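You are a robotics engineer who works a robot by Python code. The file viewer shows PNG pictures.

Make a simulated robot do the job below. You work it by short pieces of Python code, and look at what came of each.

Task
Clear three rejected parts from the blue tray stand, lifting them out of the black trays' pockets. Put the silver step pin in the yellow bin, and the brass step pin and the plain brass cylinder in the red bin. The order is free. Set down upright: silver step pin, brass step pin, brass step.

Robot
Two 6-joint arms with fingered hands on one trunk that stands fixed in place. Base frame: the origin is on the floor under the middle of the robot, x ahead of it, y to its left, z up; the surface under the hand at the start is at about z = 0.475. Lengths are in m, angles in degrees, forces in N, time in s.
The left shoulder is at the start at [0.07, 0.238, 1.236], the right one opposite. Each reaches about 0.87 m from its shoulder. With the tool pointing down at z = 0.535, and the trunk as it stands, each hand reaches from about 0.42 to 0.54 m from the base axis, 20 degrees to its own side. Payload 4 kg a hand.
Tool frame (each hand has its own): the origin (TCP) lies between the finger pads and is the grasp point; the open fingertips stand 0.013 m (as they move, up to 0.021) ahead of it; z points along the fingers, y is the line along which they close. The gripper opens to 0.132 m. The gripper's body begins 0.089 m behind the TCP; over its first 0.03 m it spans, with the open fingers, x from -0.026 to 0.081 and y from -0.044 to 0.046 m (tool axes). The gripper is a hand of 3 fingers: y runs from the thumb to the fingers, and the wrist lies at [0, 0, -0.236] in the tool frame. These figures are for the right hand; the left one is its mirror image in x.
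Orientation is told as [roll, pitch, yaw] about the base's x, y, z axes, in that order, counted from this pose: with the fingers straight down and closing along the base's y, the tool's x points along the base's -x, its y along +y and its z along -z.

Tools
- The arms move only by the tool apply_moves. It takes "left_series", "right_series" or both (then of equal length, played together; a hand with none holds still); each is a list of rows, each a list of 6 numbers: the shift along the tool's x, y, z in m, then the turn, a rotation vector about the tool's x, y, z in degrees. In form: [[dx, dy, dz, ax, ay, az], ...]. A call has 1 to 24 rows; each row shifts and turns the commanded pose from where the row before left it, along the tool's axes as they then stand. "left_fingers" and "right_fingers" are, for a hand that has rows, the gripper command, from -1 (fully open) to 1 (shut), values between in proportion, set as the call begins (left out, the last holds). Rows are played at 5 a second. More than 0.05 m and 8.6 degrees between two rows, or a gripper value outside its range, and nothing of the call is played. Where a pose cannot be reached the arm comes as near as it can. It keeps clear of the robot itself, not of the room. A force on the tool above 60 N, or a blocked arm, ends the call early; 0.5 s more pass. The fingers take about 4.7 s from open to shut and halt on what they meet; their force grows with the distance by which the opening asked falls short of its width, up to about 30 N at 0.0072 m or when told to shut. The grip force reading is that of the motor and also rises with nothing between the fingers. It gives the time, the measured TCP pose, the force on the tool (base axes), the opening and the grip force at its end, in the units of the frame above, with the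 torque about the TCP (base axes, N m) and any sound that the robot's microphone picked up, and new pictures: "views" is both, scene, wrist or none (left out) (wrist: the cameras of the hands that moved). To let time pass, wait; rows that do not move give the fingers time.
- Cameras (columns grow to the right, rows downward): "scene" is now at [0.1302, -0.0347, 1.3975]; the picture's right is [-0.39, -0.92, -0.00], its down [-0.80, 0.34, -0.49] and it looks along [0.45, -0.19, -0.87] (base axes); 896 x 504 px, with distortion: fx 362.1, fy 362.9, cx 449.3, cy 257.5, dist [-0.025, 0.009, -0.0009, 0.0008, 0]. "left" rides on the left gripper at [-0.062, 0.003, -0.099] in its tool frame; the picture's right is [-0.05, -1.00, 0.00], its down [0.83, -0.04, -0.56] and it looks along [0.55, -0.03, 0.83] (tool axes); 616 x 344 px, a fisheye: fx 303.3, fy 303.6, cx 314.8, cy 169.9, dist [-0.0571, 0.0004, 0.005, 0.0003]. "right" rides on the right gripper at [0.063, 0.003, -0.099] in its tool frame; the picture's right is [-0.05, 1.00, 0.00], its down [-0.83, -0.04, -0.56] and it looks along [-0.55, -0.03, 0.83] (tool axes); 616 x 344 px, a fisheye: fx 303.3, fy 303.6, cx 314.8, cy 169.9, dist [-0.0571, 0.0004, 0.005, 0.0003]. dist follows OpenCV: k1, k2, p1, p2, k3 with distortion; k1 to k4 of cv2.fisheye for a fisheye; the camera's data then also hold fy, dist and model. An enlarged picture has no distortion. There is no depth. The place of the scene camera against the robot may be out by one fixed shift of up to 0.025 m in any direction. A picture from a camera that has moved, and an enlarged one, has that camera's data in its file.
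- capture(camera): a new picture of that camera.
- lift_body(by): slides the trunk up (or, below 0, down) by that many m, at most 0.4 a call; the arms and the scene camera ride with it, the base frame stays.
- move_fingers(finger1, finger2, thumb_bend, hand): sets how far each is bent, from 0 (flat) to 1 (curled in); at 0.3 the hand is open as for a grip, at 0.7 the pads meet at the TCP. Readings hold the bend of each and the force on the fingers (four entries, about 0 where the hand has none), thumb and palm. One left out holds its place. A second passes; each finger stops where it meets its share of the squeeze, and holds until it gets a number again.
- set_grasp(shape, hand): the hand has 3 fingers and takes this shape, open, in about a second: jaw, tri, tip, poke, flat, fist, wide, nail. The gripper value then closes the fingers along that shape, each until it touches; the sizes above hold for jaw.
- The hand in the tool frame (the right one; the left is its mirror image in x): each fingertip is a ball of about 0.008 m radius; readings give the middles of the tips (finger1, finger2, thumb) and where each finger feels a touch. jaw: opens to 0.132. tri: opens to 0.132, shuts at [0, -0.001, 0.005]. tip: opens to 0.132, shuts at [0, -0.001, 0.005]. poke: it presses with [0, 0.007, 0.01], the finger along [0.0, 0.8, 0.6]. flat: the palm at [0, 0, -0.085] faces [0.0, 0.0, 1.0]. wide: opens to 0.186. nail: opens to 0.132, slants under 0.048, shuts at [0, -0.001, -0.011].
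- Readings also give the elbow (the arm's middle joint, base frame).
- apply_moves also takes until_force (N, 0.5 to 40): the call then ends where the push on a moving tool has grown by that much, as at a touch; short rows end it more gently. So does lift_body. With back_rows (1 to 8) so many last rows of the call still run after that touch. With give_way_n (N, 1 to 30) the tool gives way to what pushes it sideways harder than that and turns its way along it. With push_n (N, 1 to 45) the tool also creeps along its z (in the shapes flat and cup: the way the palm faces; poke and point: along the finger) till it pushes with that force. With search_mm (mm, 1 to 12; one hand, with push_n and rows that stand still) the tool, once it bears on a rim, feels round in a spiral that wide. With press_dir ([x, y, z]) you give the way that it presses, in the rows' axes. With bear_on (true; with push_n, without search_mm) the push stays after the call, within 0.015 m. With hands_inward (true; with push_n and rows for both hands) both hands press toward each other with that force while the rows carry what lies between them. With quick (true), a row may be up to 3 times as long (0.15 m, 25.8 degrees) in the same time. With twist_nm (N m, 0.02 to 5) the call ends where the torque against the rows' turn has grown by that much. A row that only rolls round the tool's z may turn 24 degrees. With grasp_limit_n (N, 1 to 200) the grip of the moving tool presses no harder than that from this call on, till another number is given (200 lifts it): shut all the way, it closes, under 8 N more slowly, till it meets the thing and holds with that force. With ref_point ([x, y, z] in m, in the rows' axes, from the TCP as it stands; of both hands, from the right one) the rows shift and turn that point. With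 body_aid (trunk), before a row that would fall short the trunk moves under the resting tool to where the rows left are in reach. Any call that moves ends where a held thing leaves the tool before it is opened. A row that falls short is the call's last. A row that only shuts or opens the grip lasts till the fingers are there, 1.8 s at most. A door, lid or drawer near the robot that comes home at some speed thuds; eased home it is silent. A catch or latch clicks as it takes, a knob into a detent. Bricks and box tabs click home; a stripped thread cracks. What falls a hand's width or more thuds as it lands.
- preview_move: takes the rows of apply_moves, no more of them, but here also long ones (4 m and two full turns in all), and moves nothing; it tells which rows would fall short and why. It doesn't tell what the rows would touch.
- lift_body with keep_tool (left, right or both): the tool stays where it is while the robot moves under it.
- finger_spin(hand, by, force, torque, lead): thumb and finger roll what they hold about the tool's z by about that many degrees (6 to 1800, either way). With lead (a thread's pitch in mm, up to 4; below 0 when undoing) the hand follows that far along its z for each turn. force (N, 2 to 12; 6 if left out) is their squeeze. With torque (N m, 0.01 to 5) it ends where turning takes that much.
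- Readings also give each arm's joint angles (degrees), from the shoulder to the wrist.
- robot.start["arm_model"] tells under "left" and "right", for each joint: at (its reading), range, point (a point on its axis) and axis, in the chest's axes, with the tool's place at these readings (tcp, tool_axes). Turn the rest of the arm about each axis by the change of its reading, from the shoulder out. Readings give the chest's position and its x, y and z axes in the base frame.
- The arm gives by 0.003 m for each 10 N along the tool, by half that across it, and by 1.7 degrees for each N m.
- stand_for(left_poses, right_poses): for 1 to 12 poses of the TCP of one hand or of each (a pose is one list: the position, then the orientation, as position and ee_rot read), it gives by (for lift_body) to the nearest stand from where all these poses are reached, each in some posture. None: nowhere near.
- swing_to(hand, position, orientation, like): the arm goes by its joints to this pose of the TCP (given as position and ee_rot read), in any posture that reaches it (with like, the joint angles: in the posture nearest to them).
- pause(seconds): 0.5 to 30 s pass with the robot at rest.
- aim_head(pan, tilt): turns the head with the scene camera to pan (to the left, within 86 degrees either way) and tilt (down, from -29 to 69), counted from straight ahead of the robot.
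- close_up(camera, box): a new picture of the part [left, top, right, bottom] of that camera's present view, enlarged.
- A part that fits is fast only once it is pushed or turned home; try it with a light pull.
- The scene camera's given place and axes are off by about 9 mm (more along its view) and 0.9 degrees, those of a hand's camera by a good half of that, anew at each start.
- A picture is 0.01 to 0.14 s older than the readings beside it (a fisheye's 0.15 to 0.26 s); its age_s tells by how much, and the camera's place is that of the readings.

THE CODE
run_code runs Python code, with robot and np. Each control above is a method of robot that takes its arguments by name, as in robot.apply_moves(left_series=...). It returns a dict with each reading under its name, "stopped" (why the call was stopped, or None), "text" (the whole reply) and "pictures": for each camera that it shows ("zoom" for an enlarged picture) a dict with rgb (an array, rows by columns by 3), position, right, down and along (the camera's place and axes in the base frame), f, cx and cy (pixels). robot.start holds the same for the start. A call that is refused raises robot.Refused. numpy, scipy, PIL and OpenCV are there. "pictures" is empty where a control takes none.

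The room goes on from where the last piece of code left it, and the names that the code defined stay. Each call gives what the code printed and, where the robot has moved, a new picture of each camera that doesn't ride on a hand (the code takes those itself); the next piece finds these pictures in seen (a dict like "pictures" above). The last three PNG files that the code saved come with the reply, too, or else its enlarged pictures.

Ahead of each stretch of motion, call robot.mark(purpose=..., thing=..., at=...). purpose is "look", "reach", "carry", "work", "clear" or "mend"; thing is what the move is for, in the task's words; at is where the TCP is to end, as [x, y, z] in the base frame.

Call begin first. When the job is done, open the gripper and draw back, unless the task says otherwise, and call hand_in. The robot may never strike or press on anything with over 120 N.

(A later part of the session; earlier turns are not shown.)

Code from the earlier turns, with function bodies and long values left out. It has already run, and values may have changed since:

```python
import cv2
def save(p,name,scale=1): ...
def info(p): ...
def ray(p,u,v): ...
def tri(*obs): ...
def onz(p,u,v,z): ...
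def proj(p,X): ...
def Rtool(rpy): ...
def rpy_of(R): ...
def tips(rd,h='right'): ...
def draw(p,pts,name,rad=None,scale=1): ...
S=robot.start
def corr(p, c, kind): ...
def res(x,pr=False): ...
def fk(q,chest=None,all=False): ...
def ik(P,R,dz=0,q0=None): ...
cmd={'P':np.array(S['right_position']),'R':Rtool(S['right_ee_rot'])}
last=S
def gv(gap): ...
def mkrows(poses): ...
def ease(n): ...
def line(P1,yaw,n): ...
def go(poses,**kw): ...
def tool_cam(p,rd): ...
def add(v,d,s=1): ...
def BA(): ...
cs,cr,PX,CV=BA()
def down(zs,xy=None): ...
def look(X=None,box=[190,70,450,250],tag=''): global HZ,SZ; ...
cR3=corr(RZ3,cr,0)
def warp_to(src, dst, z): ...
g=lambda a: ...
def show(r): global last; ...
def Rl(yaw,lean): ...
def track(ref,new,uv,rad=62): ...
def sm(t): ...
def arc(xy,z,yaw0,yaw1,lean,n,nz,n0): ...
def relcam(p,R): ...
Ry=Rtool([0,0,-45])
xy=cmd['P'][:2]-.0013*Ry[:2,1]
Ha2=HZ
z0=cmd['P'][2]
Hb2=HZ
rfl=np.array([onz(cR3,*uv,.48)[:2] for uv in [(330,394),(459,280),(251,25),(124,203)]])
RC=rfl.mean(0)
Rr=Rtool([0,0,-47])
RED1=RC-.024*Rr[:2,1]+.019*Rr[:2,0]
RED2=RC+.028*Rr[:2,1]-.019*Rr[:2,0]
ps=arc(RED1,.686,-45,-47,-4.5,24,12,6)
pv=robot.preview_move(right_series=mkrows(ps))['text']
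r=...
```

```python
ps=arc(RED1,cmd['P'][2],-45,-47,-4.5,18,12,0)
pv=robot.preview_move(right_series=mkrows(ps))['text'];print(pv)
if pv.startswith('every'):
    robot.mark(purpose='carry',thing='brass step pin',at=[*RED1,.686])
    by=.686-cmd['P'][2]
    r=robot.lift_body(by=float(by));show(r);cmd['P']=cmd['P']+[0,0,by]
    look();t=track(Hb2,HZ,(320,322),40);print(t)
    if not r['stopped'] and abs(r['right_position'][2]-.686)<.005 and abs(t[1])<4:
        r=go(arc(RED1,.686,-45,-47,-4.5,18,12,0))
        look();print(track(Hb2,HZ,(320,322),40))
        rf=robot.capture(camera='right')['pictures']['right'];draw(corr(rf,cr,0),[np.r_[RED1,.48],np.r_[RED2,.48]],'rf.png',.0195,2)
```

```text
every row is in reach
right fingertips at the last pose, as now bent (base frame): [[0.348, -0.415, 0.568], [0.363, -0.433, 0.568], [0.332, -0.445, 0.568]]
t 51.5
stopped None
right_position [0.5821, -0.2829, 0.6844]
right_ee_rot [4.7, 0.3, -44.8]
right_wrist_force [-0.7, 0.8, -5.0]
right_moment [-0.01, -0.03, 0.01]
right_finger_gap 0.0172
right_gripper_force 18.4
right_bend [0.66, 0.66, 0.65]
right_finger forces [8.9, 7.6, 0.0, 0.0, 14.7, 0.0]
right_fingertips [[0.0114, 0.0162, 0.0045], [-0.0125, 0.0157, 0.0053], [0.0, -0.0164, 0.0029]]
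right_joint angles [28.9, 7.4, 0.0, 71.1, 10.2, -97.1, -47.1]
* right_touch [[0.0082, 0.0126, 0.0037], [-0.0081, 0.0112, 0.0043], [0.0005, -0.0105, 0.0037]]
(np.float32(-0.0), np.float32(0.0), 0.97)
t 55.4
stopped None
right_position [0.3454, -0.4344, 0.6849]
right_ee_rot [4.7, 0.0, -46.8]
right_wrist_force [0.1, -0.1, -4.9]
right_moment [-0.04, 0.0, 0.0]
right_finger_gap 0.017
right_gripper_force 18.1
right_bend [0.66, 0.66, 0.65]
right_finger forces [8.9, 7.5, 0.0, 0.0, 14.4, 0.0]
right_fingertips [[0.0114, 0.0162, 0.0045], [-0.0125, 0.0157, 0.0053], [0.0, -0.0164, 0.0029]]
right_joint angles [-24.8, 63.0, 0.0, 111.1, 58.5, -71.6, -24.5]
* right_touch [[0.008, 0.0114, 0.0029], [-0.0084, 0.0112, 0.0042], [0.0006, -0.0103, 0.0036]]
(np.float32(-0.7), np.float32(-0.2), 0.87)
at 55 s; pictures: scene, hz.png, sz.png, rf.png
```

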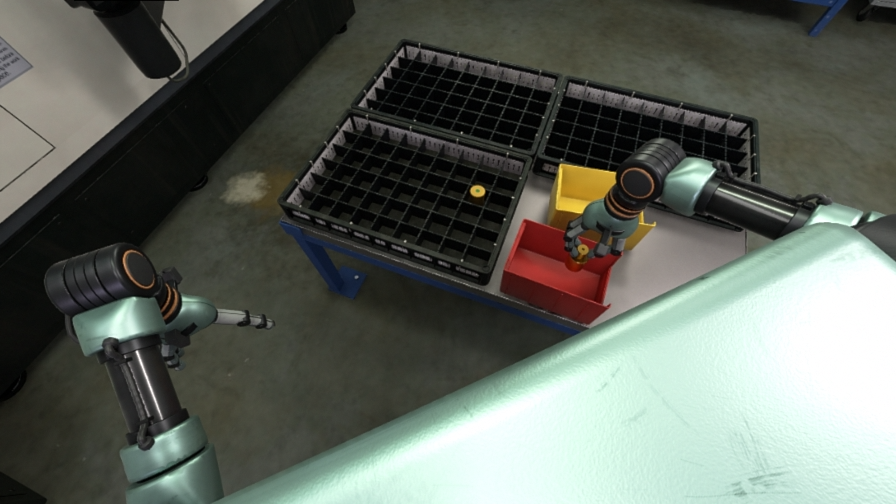

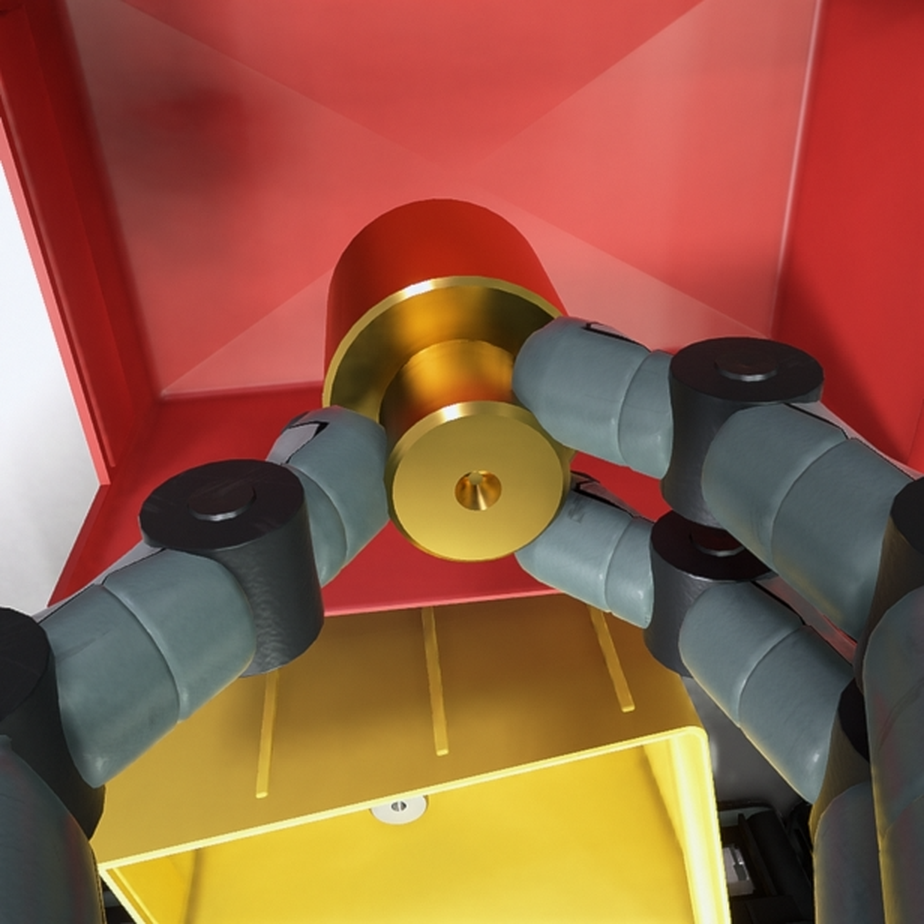

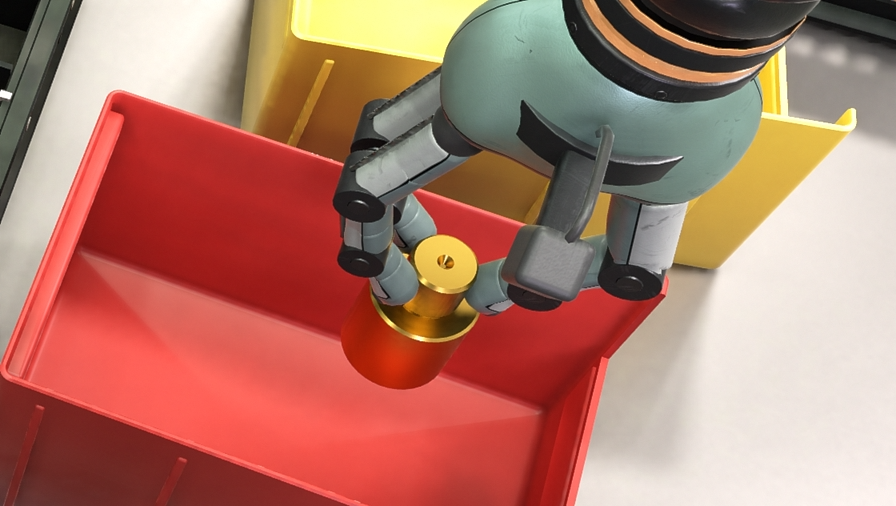

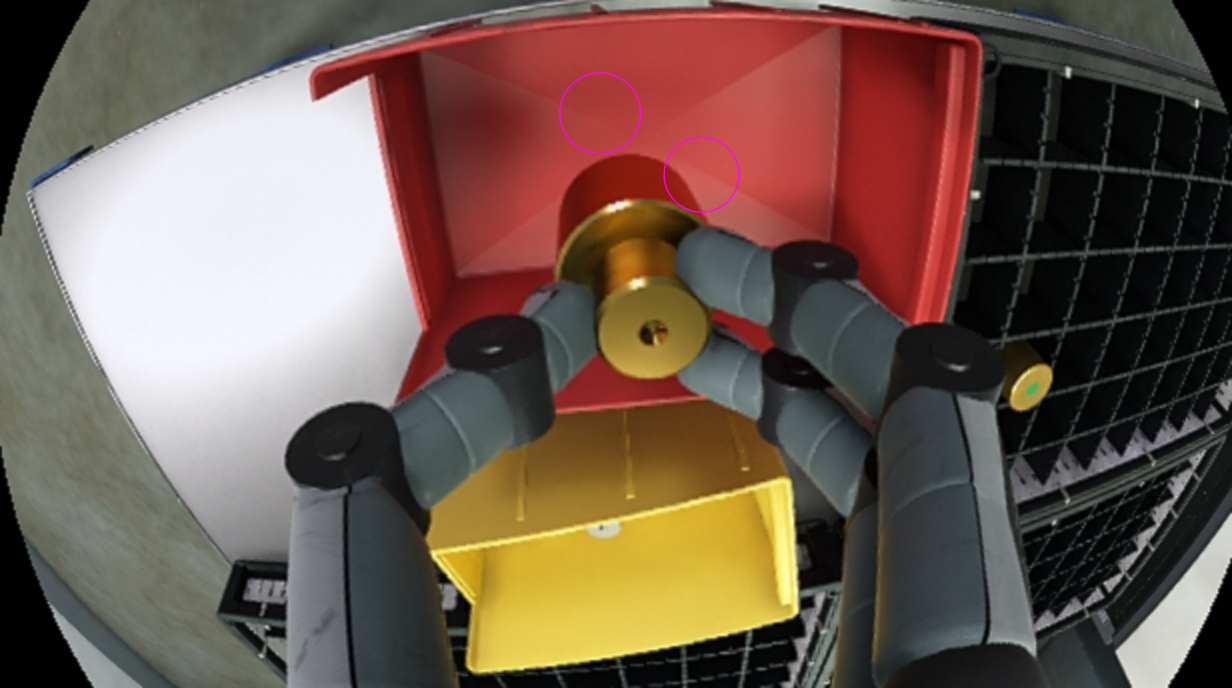

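```python
robot.mark(purpose='carry',thing='brass step pin',at=[*RED1,.539])
by=-.133
r=robot.lift_body(by=by);show(r);cmd['P']=cmd['P']+[0,0,by]
ps2=down([.550,.5475,.5455,.544,.5425,.541,.5395,.538,.5365,.535,.5335,.532])
pv=robot.preview_move(right_series=mkrows(ps2))['text'];print(pv)
if pv.startswith('every') and not r['stopped'] and r['right_wrist_force'][2]<-3:
    r=go(ps2,until_force=4.5)
    if r['stopped']: cmd['P'][:2]=ps2[-1][0][:2];cmd['R']=ps2[-1][1]
look();print(track(Hb2,HZ,(320,322),40))
```

```text
t 57.6
stopped None
right_position [0.3442, -0.4348, 0.5524]
right_ee_rot [4.5, 0.1, -46.7]
right_wrist_force [0.0, 1.0, -5.8]
right_moment [-0.03, 0.01, -0.01]
right_finger_gap 0.017
right_gripper_force 17.6
right_bend [0.66, 0.66, 0.65]
right_finger forces [8.8, 7.5, 0.0, 0.1, 14.4, 0.1]
right_fingertips [[0.0114, 0.0162, 0.0045], [-0.0125, 0.0157, 0.0053], [0.0, -0.0164, 0.0029]]
right_joint angles [-24.9, 63.0, 0.0, 111.1, 58.5, -71.5, -24.5]
* right_touch [[0.0076, 0.0119, 0.0045], [-0.008, 0.0111, 0.0042], [0.0015, -0.0097, 0.0038]]
every row is in reach
right fingertips at the last pose, as now bent (base frame): [[0.348, -0.414, 0.527], [0.364, -0.433, 0.527], [0.333, -0.445, 0.527]]
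t 60.1
stopped stopped in row 10 (right hand): the force on the tool changed by as much as was asked; the commanded pose now lies on the row's line, as far along as the tool got
right_position [0.3432, -0.4348, 0.5385]
right_ee_rot [4.5, 0.1, -46.7]
right_wrist_force [0.4, -0.5, -4.4]
right_moment [-0.02, -0.01, 0.0]
right_finger_gap 0.0172
right_gripper_force 17.8
right_bend [0.66, 0.66, 0.65]
right_finger forces [8.8, 7.8, 0.0, 0.0, 14.8, 0.0]
right_fingertips [[0.0114, 0.0162, 0.0045], [-0.0125, 0.0157, 0.0053], [0.0, -0.0164, 0.0029]]
right_joint angles [-23.5, 58.9, 0.0, 109.2, 55.8, -73.1, -27.0]
* right_touch [[0.0085, 0.0128, 0.0043], [-0.0076, 0.0112, 0.0039], [0.0009, -0.0098, 0.0037]]
(np.float32(-0.3), np.float32(1.0), 0.9)
at 60 s; pictures: scene, hz.png, sz.png
```

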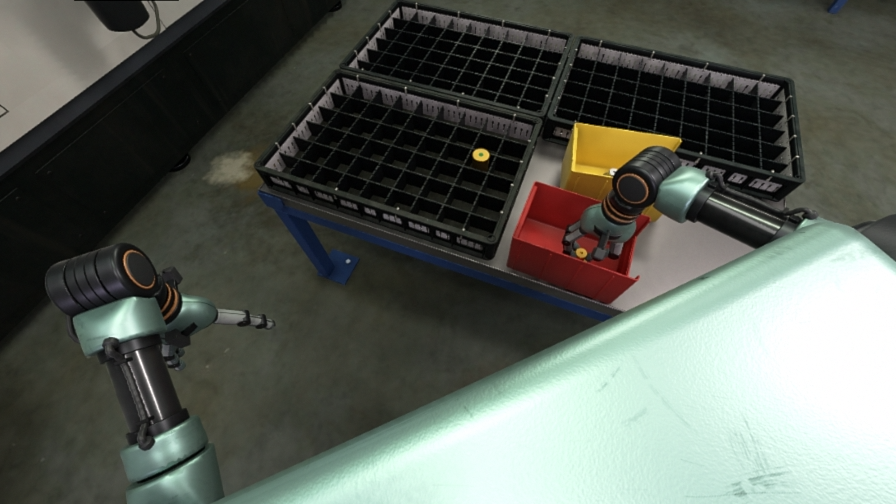

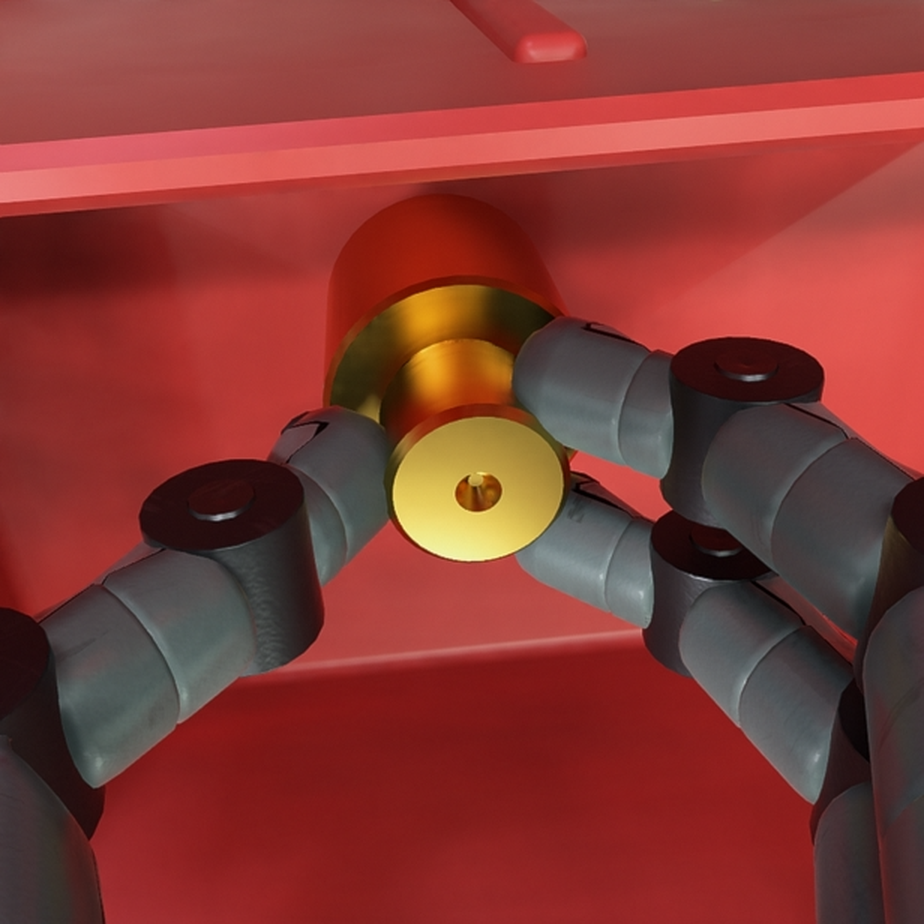

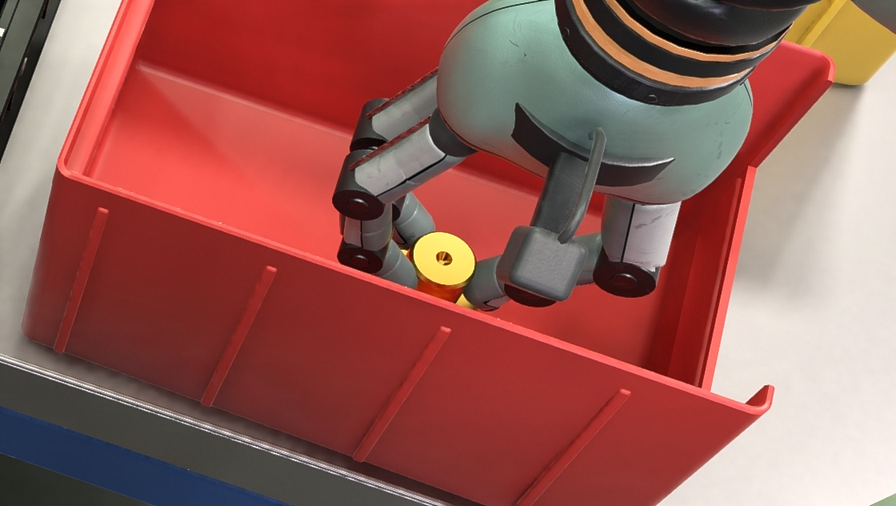

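```python
robot.mark(purpose='clear',thing='brass step pin',at=[*RED1,.637])
z0=cmd['P'][2]-.001
ps=down([z0,z0,z0,z0,z0+.003,z0+.012,z0+.028,z0+.05,z0+.072,z0+.090,z0+.10])
pv=robot.preview_move(right_series=mkrows(ps))['text'];print(pv)
if pv.startswith('every'):
    r=go(ps,right_fingers=gv(.031))
    rf=robot.capture(camera='right')['pictures']['right'];save(rf,'rf.png',2)
CY=np.array([.6663,-.3658])
P0=cmd['P'].copy();n=16;ps=[]
for i in range(1,n+1):
    s=sm(i/n);ps.append((np.r_[P0[:2]+(CY-P0[:2])*s,P0[2]+(.632-P0[2])*sm((i-10)/6)],Rl(-47+2*s,-4.5+3*s)))
print(robot.preview_move(right_series=mkrows(ps))['text'])
dz=last['chest position'][2]-S['chest position'][2];print(dz)
for rel in (.80,.81,.82,.83,.84,.85):
    print(rel,ik(np.r_[CY,rel],Rl(-45,-1.5),0,last['right_joint angles']))
    q=None;o=[]
    for s in np.linspace(0,1,7):
        q,e,er,el=ik(np.r_[CY+(RED2-CY)*s,rel],Rl(-45-2*s,-1.5),0,q);o.append(round(q[5]))
    print('   ',o)
```

```text
right hand would fall short: row 9, 10, 11 (row 9: the arm can't take that pose from this posture; short by 0.017 m and 0.0 degrees; the last pose is in reach with the trunk moved by 0.05 m; with body_aid the robot looks for a place from which the rows are in reach)
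right fingertips at the last pose, as now bent (base frame): [[0.348, -0.415, 0.634], [0.363, -0.433, 0.634], [0.333, -0.445, 0.633]]
every row is in reach
right fingertips at the last pose, as now bent (base frame): [[0.67, -0.346, 0.628], [0.686, -0.363, 0.628], [0.656, -0.377, 0.629]]
-0.20950000000000002
0.8 (array([ 65.8346,  11.972 ,   0.    ,  10.7497,   6.2824, -76.2558,
       -57.3342]), np.float64(0.11095539632400028), np.float64(0.02701900758125644), array([ 0.368 , -0.3049,  1.1357]))
    [-76, -76, -80, -83, -86, -89, -92]
0.81 (array([ 61.2138,  12.1931,   0.    ,  21.5828,   7.1264, -82.5472,
       -56.5276]), np.float64(6.304854800243424e-13), np.float64(4.5387916366557295e-14), array([ 0.3586, -0.3061,  1.1122]))
    [-83, -96, -102, -105, -106, -104, -97]
0.82 (array([ 59.762 ,  12.3543,   0.    ,  26.1737,   7.4351, -85.6967,
       -56.1461]), np.float64(2.482534153247273e-13), np.float64(2.8303046074439093e-14), array([ 0.3552, -0.307 ,  1.105 ]))
    [-86, -98, -104, -107, -107, -105, -98]
0.83 (array([ 58.9449,  12.4999,   0.    ,  29.5283,   7.6436, -88.2374,
       -55.8565]), np.float64(5.978733960281817e-13), np.float64(1.5423316819344878e-14), array([ 0.3532, -0.3078,  1.101 ]))
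    [-88, -99, -105, -108, -109, -106, -98]
0.84 (array([ 58.4658,  12.6351,   0.    ,  32.2313,   7.8   , -90.4609,
       -55.6182]), np.float64(7.043575467574348e-13), np.float64(1.7283757388434275e-14), array([ 0.3519, -0.3085,  1.0987]))
    [-90, -101, -107, -110, -110, -107, -99]
0.85 (array([ 58.2125,  12.7616,   0.    ,  34.5041,   7.9215, -92.4776,
       -55.4156]), np.float64(3.682193206295148e-13), np.float64(3.729154786633911e-14), array([ 0.3511, -0.3092,  1.0976]))
    [-92, -103, -108, -111, -111, -108, -99]
at 60 s; pictures: scene
```

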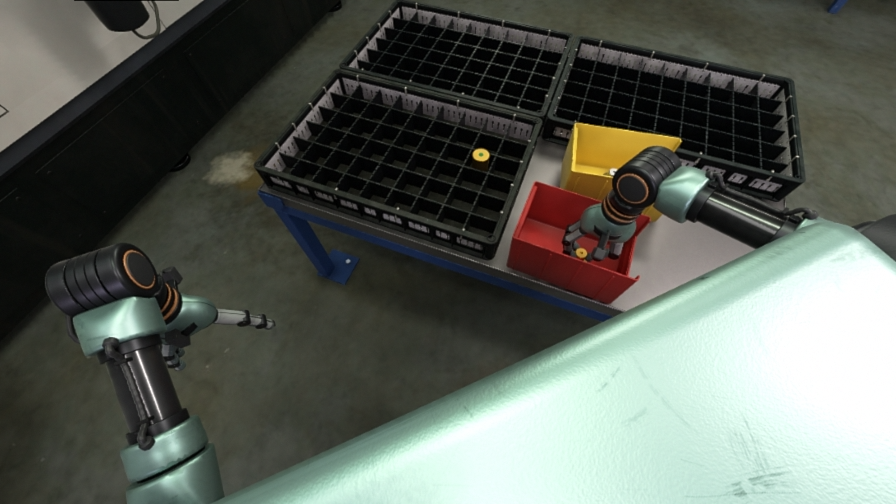

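```python
P0=cmd['P'].copy();z0=P0[2]-.001;dirv=(CY-P0[:2])/np.linalg.norm(CY-P0[:2])
prof=[(0,0),(0,0),(0,0),(0,0),(0,.004),(0,.014),(.002,.03),(.010,.048),(.023,.066),(.038,.081),(.052,.091),(.060,.095)]
psA=[(np.r_[P0[:2]+dirv*a,z0+b],cmd['R']) for a,b in prof]
P1=psA[-1][0];n=14
psB=[(np.r_[P1[:2]+(CY-P1[:2])*sm(i/n),P1[2]],Rl(-47+2*sm(i/n),-4.5+3*sm(i/n))) for i in range(1,n+1)]
pv=robot.preview_move(right_series=mkrows(psA[3:]+psB))['text'];print(pv)
if pv.startswith('every'):
    robot.mark(purpose='clear',thing='brass step pin',at=list(P1))
    r=go(psA,right_fingers=gv(.045))
    rf=robot.capture(camera='right')['pictures']['right'];save(rf,'rf.png',2)
    if not r['stopped'] and np.linalg.norm(np.array(r['right_position'])-P1)<.006:
        robot.mark(purpose='reach',thing='plain brass cylinder',at=[*CY,.543])
        r=go(psB)
        look(box=[190,30,450,230])
```

```text
every row is in reach
right fingertips at the last pose, as now bent (base frame): [[0.67, -0.345, 0.628], [0.686, -0.363, 0.628], [0.656, -0.377, 0.63]]
t 62.8
stopped None
right_position [0.4034, -0.4232, 0.6323]
right_ee_rot [4.5, 0.2, -46.7]
right_wrist_force [-0.3, 0.7, 0.1]
right_moment [0.03, -0.02, -0.04]
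right_finger_gap 0.0457
right_gripper_force 0.0
right_bend [0.57, 0.57, 0.56]
right_finger forces [0.0, 0.0, 0.0, 0.0, 0.0, 0.1]
right_fingertips [[0.0115, 0.0304, 0.0045], [-0.0125, 0.0296, 0.005], [-0.0002, -0.0322, 0.0038]]
right_joint angles [-6.4, 58.6, 0.0, 111.7, 60.4, -90.8, -24.6]
t 65.9
stopped None
right_position [0.668, -0.3646, 0.6338]
right_ee_rot [1.4, 0.2, -45.0]
right_wrist_force [0.2, 0.4, 0.0]
right_moment [0.01, -0.01, 0.0]
right_finger_gap 0.0457
right_gripper_force 0.0
right_bend [0.57, 0.57, 0.56]
right_finger forces [0.1, 0.0, 0.0, 0.0, 0.0, 0.0]
right_fingertips [[0.0115, 0.0304, 0.0045], [-0.0125, 0.0296, 0.005], [-0.0002, -0.0322, 0.0038]]
right_joint angles [58.2, 12.7, 0.0, 33.8, 7.9, -91.8, -55.4]
at 66 s; pictures: scene, rf.png, hz.png, sz.png
```

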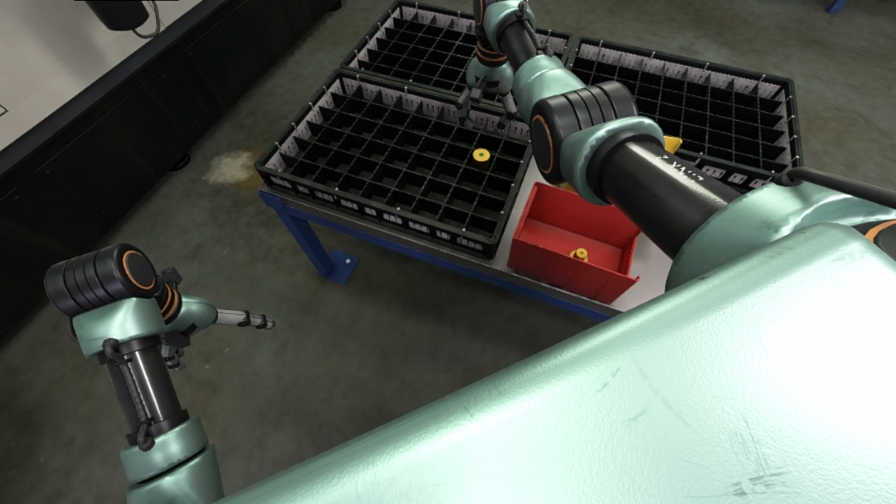

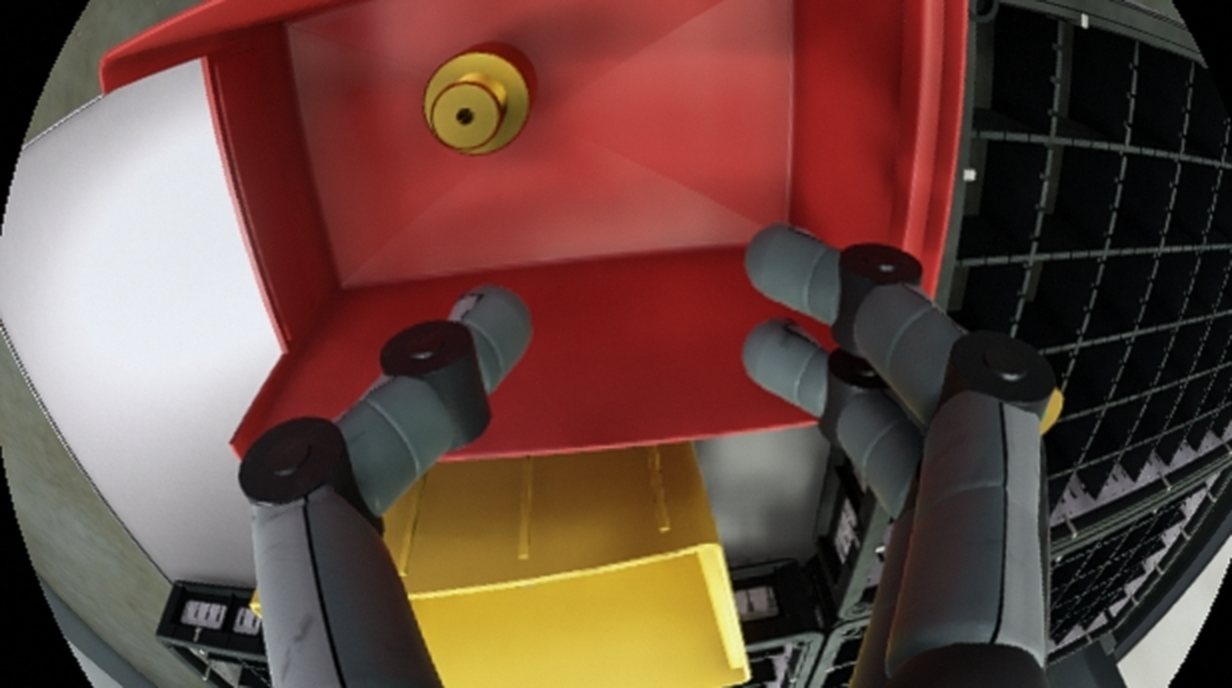

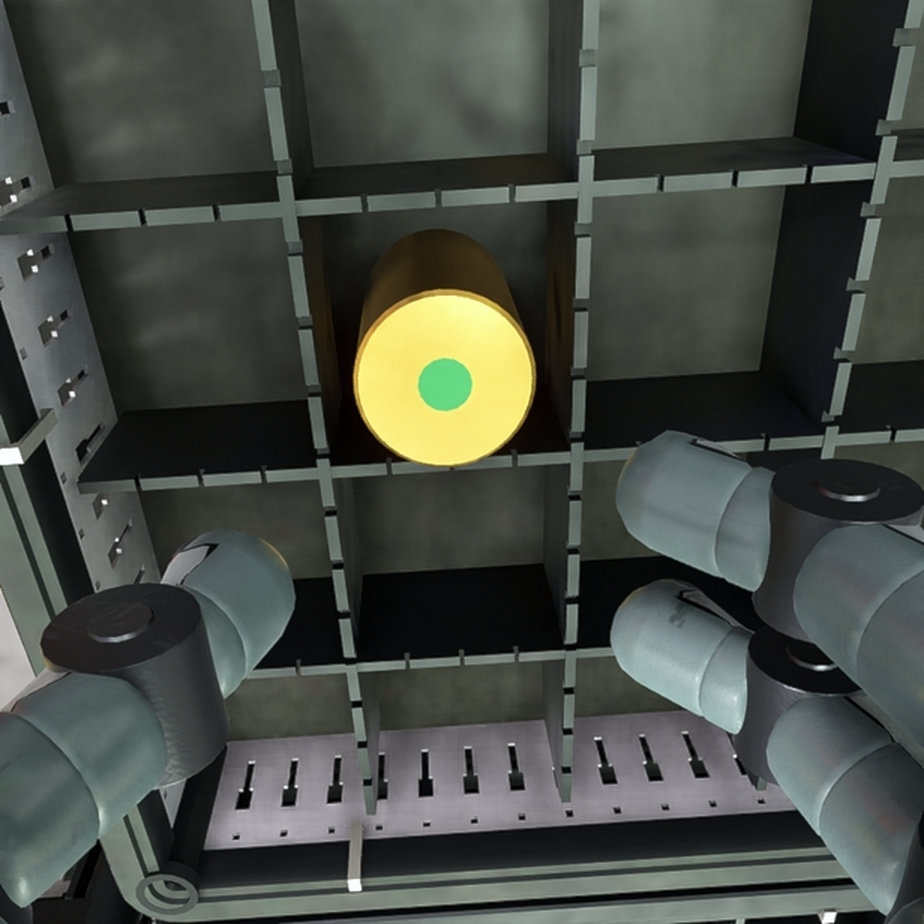

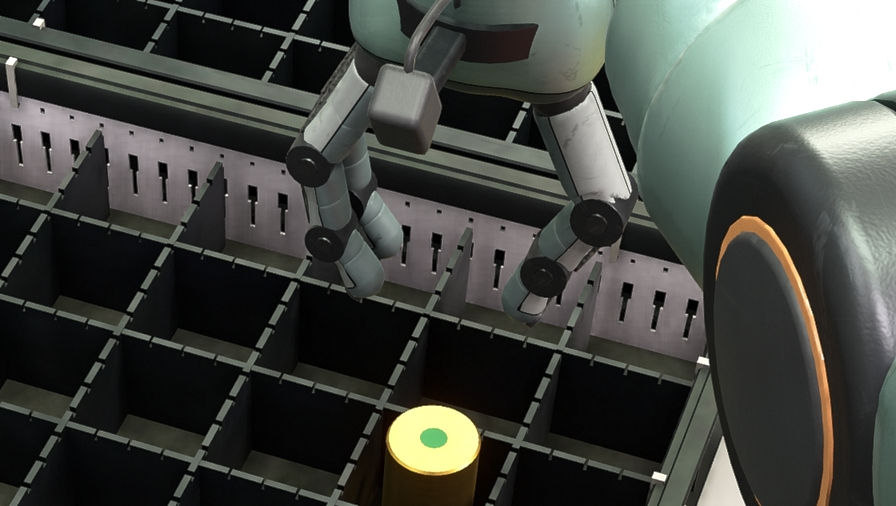

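```python
Hc0=HZ;Sc0=last
h=relcam(HZ,Rtool(last['right_ee_rot']));zz=.5445-.633
X=onz(h,445/1.5,384/1.5,zz);print('cyl rel',Ry.T@X,'dia',np.linalg.norm(onz(h,353/1.5,381/1.5,zz)-onz(h,537/1.5,373/1.5,zz)))
robot.mark(purpose='reach',thing='plain brass cylinder',at=[*CY,.543])
by=-.07
r=robot.lift_body(by=by);show(r);cmd['P']=cmd['P']+[0,0,by]
look(box=[190,30,450,230])
def green(p):
    a=p['rgb'].astype(int);m=((a[...,1]>a[...,0]+35)&(a[...,1]>a[...,2]+30)).astype(np.uint8)
    n,l,st,c=cv2.connectedComponentsWithStats(m);i=1+np.argmax(st[1:,4]);return c[i],st[i,4]
h=relcam(HZ,Rtool(last['right_ee_rot']));uv,ar=green(HZ);print(uv*1.5,ar,cmd['P'])
print('cyl rel',Ry.T@onz(h,*uv,.5445-.563))
print(tri((corr(HZ,cr,0),*uv),(corr(Hc0,cr,0),*green(Hc0)[0])))
```

```text
cyl rel [-0.0016  0.0008  0.0885] dia 0.04015755569609759
t 67.3
stopped None
right_position [0.6679, -0.3644, 0.5641]
right_ee_rot [1.4, 0.1, -45.0]
right_wrist_force [0.6, -0.5, 0.1]
right_moment [0.03, -0.01, -0.01]
right_finger_gap 0.0457
right_gripper_force 0.1
right_bend [0.57, 0.57, 0.56]
right_finger forces [0.1, 0.0, 0.0, 0.0, 0.0, 0.0]
right_fingertips [[0.0115, 0.0304, 0.0045], [-0.0125, 0.0296, 0.005], [-0.0002, -0.0322, 0.0038]]
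right_joint angles [58.1, 12.7, 0.0, 34.0, 7.9, -91.9, -55.3]
[438.9744 530.7504] 1875 [ 0.6663 -0.3658  0.5625]
cyl rel [ 0.0002 -0.0021  0.0185]
(array([ 0.6733, -0.3714,  0.5276]), [0.001, 0.001])
at 67 s; pictures: scene, hz.png, sz.png
```

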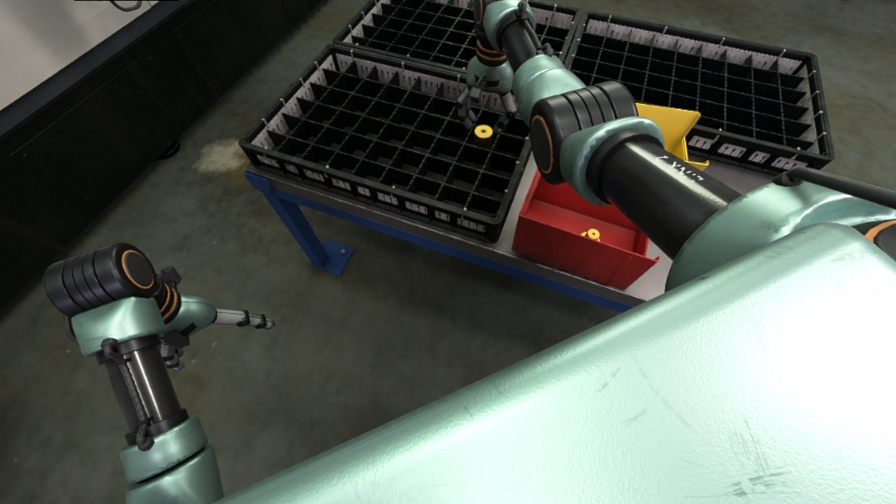

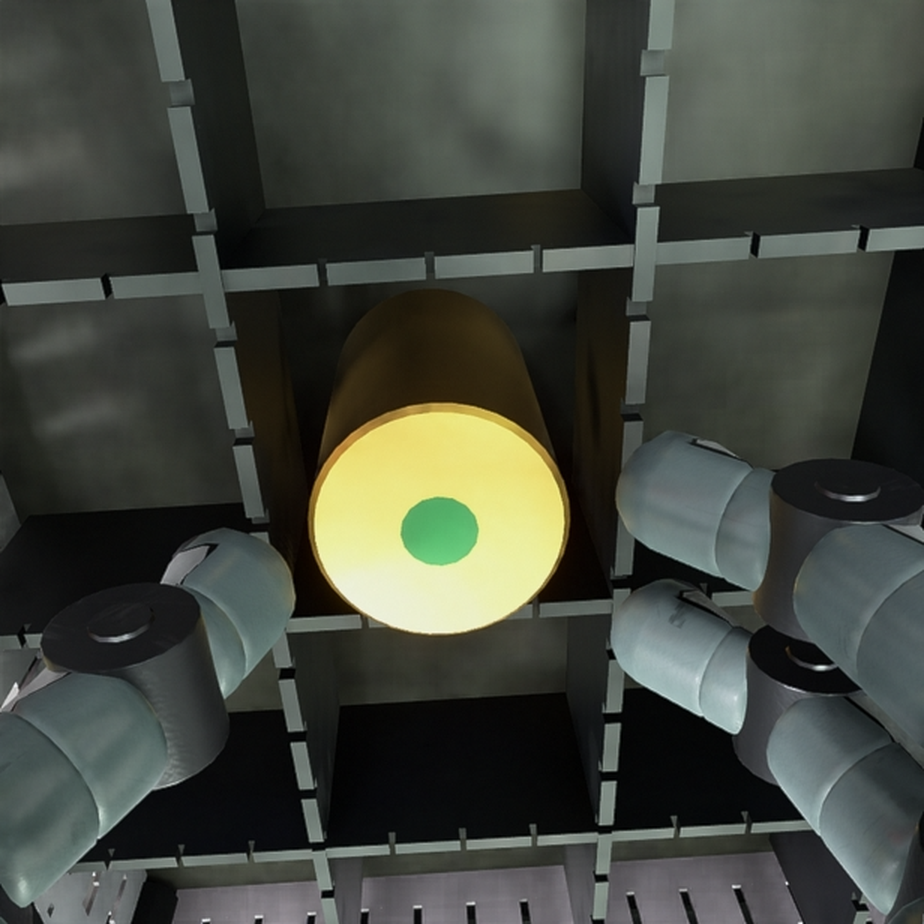

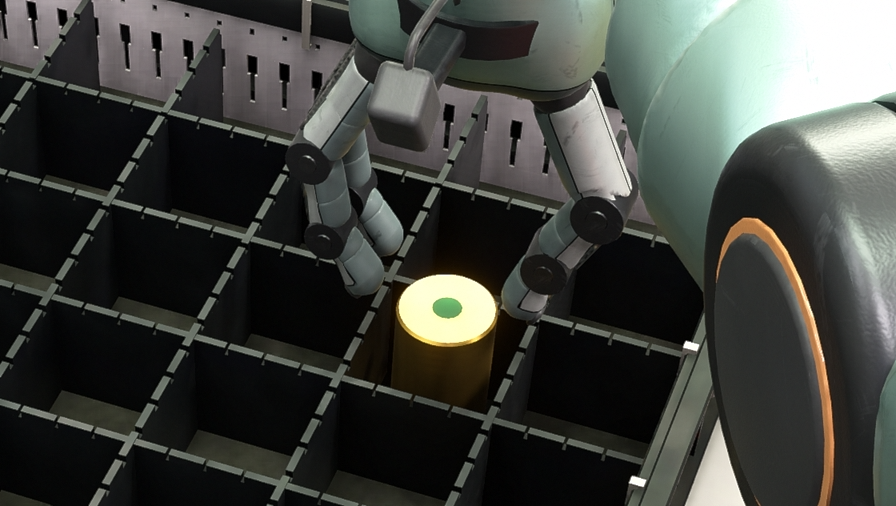

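```python
look(box=[190,30,450,230])
h=relcam(HZ,Rtool(last['right_ee_rot']));uv,ar=green(HZ);print(uv*1.5,ar)
zz=.5445-.5635;X=onz(h,*uv,zz)
print('cyl rel',Ry.T@X,'dia',np.linalg.norm(onz(h,308/1.5,525/1.5,zz)-onz(h,570/1.5,512/1.5,zz)))
for nm,uv in [('-y',(262,470)),('+y',(619,450))]: print(nm,Ry.T@(onz(h,uv[0]/1.5,uv[1]/1.5,.53-.5635)-X))
```

```text
[438.9461 530.7418] 1882
cyl rel [-0.     -0.0021  0.019 ] dia 0.04007385702281745
-y [ 0.0055 -0.0285  0.0145]
+y [0.0049 0.0302 0.0145]
at 67 s; pictures: hz.png, sz.png
```

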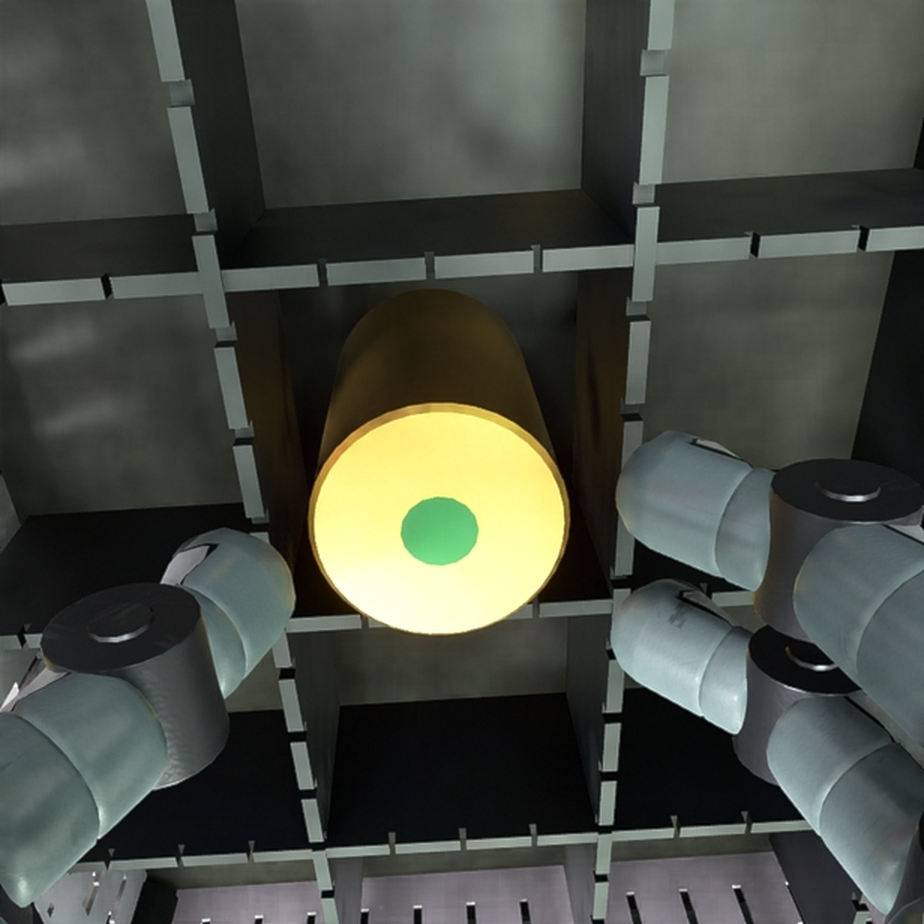

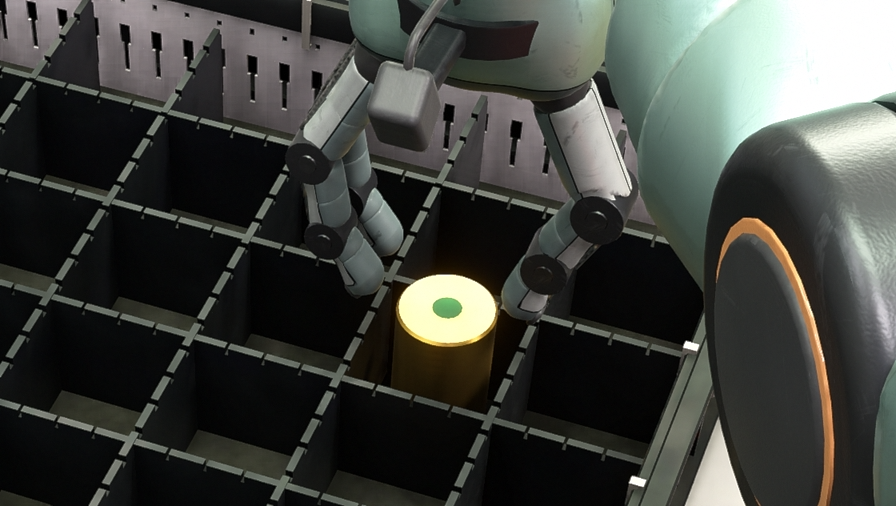

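```python
xy=cmd['P'][:2]-.0025*Ry[:2,1]
robot.mark(purpose='reach',thing='plain brass cylinder',at=[*xy,.543])
ps=down([.560,.556,.552,.5485,.546,.5443,.543,.5418,.5408],xy)
r=go(ps,right_fingers=gv(.042),until_force=2.5)
if r['stopped']: cmd['P'][:2]=xy;cmd['R']=ps[-1][1]
Hp=robot.close_up(camera='right',box=[190,70,450,250])['pictures']['zoom'];save(Hp,'ha.png',1.5)
if r['right_position'][2]<.5455:
    r=go(down([cmd['P'][2]]*5),right_fingers=gv(.0268))
look();Ha3=HZ;print(green(HZ))
```

```text
t 69.4
stopped None
right_position [0.6657, -0.3674, 0.5423]
right_ee_rot [1.4, 0.1, -45.0]
right_wrist_force [0.0, 0.3, 1.3]
right_moment [0.01, 0.02, -0.02]
right_finger_gap 0.0422
right_gripper_force 0.0
right_bend [0.57, 0.57, 0.57]
right_finger forces [0.0, 0.1, 0.0, 0.1, 0.7, 0.1]
right_fingertips [[0.0117, 0.0291, 0.0061], [-0.0118, 0.0289, 0.0048], [0.0006, -0.0298, 0.0036]]
right_joint angles [58.6, 12.7, 0.0, 29.2, 7.8, -87.6, -56.0]
* right_touch [None, None, [-0.0009, -0.0297, 0.0118]]
t 71.2
stopped None
right_position [0.6657, -0.3691, 0.5416]
right_ee_rot [1.1, 0.1, -45.3]
right_wrist_force [-2.2, -1.7, 0.2]
right_moment [-0.07, 0.05, -0.01]
right_finger_gap 0.034
right_gripper_force 29.5
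right_bend [0.61, 0.62, 0.59]
right_finger forces [13.3, 12.4, 0.0, 0.0, 28.7, 0.0]
right_fingertips [[0.012, 0.0225, 0.0048], [-0.0115, 0.0222, 0.0035], [0.0, -0.0249, 0.0038]]
right_joint angles [58.5, 12.7, 0.0, 29.2, 7.7, -87.6, -55.9]
* right_mean force [-0.98, -1.01, 0.67]
* right_touch [[0.0103, 0.0176, 0.0041], [-0.0087, 0.0181, 0.0044], [0.0002, -0.0219, 0.0054]]
(array([306.3996, 324.6   ]), np.int32(2610))
at 71 s; pictures: scene, ha.png, hz.png, sz.png
```

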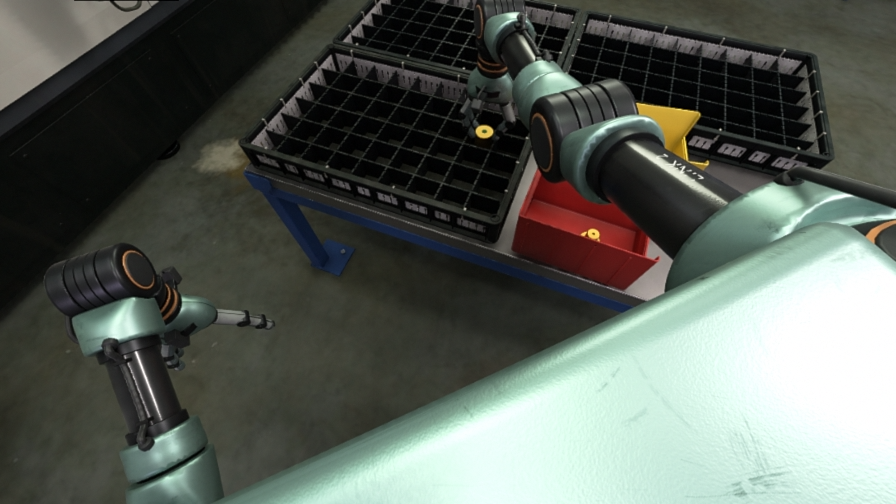

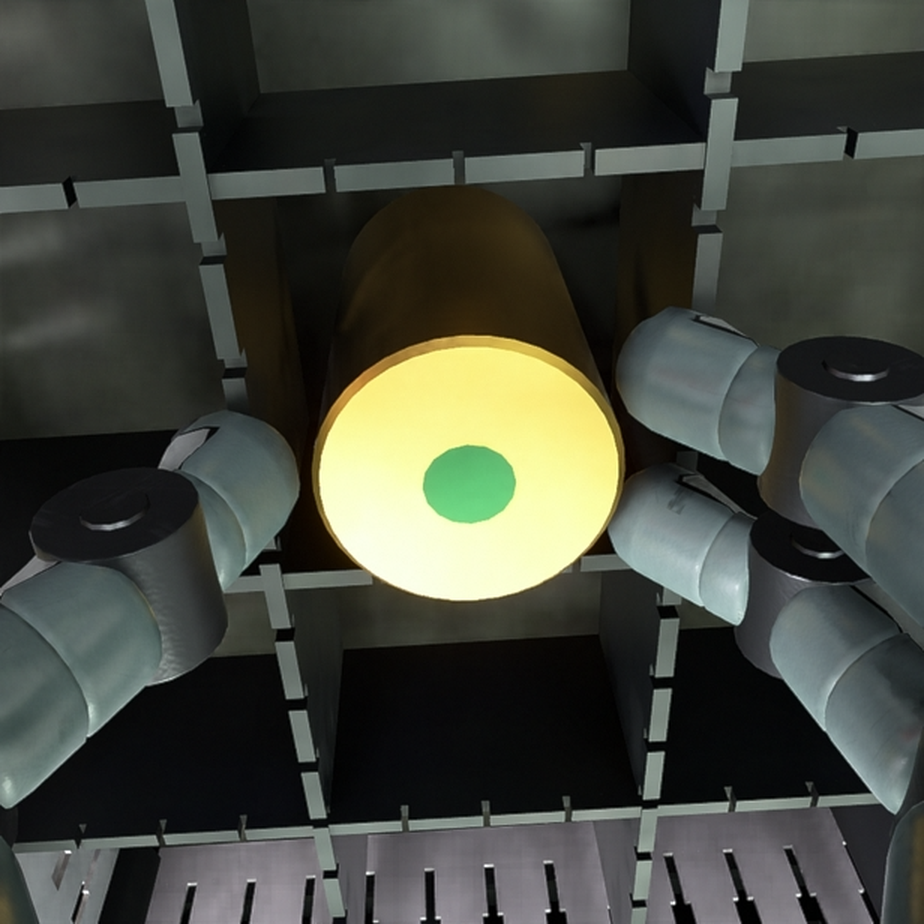

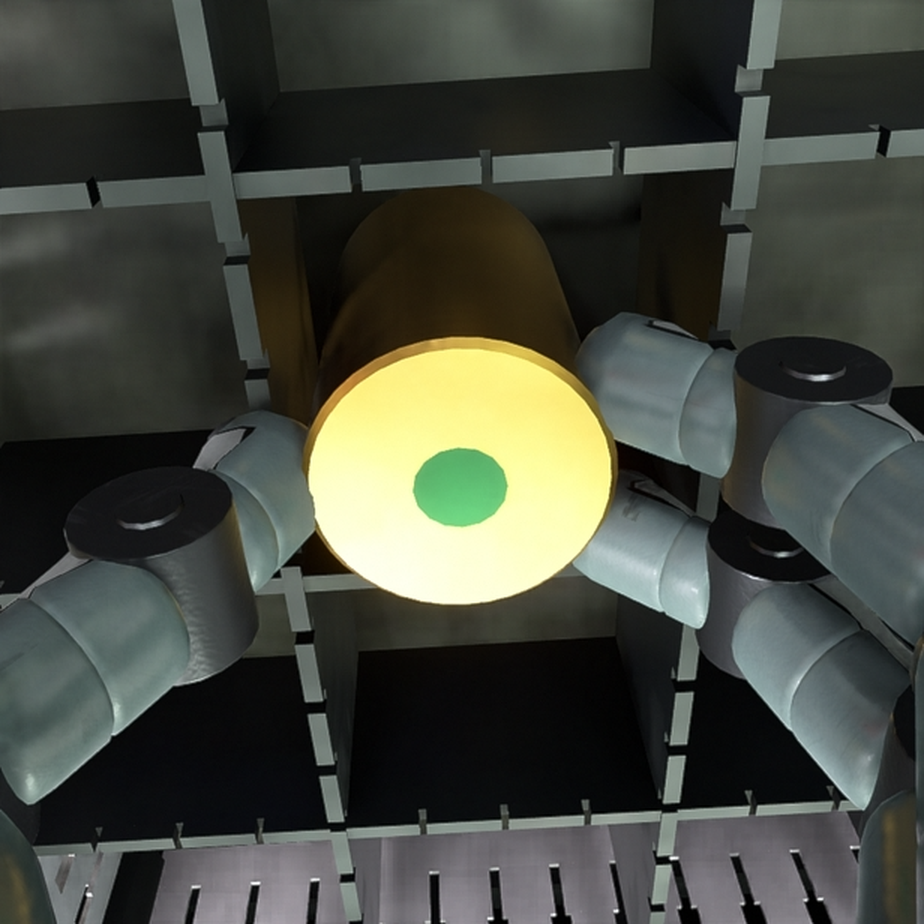

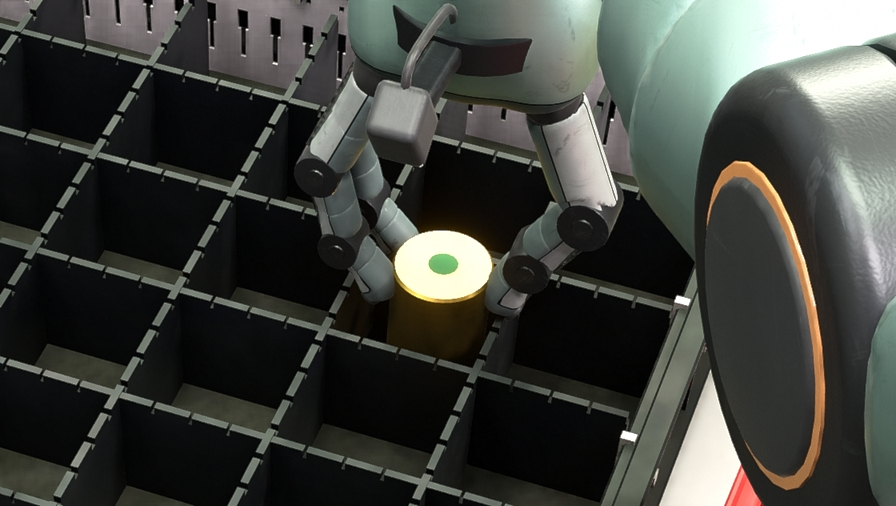

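```python
robot.mark(purpose='carry',thing='plain brass cylinder',at=[*xy,.555])
z0=cmd['P'][2]
r=go(down([z0+d for d in (.001,.002,.003,.0045,.006,.008,.010,.012)]))
look();print(green(HZ));Hb3=HZ
```

```text
t 74.0
stopped None
right_position [0.6644, -0.3669, 0.5541]
right_ee_rot [1.4, 0.2, -45.1]
right_wrist_force [0.0, 0.0, -6.4]
right_moment [-0.02, 0.0, 0.01]
right_finger_gap 0.0337
right_gripper_force 28.4
right_bend [0.61, 0.62, 0.59]
right_finger forces [13.8, 12.7, 0.1, 0.1, 25.6, 0.1]
right_fingertips [[0.012, 0.0225, 0.0048], [-0.0118, 0.0217, 0.0047], [0.0, -0.0249, 0.0038]]
right_joint angles [57.0, 12.8, 0.0, 34.4, 8.2, -91.2, -55.4]
* right_touch [[0.0101, 0.0189, 0.0051], [-0.0093, 0.0185, 0.0052], [0.0004, -0.0188, 0.0032]]
(array([308.2742, 323.5275]), np.int32(2578))
at 74 s; pictures: scene, hz.png, sz.png
```

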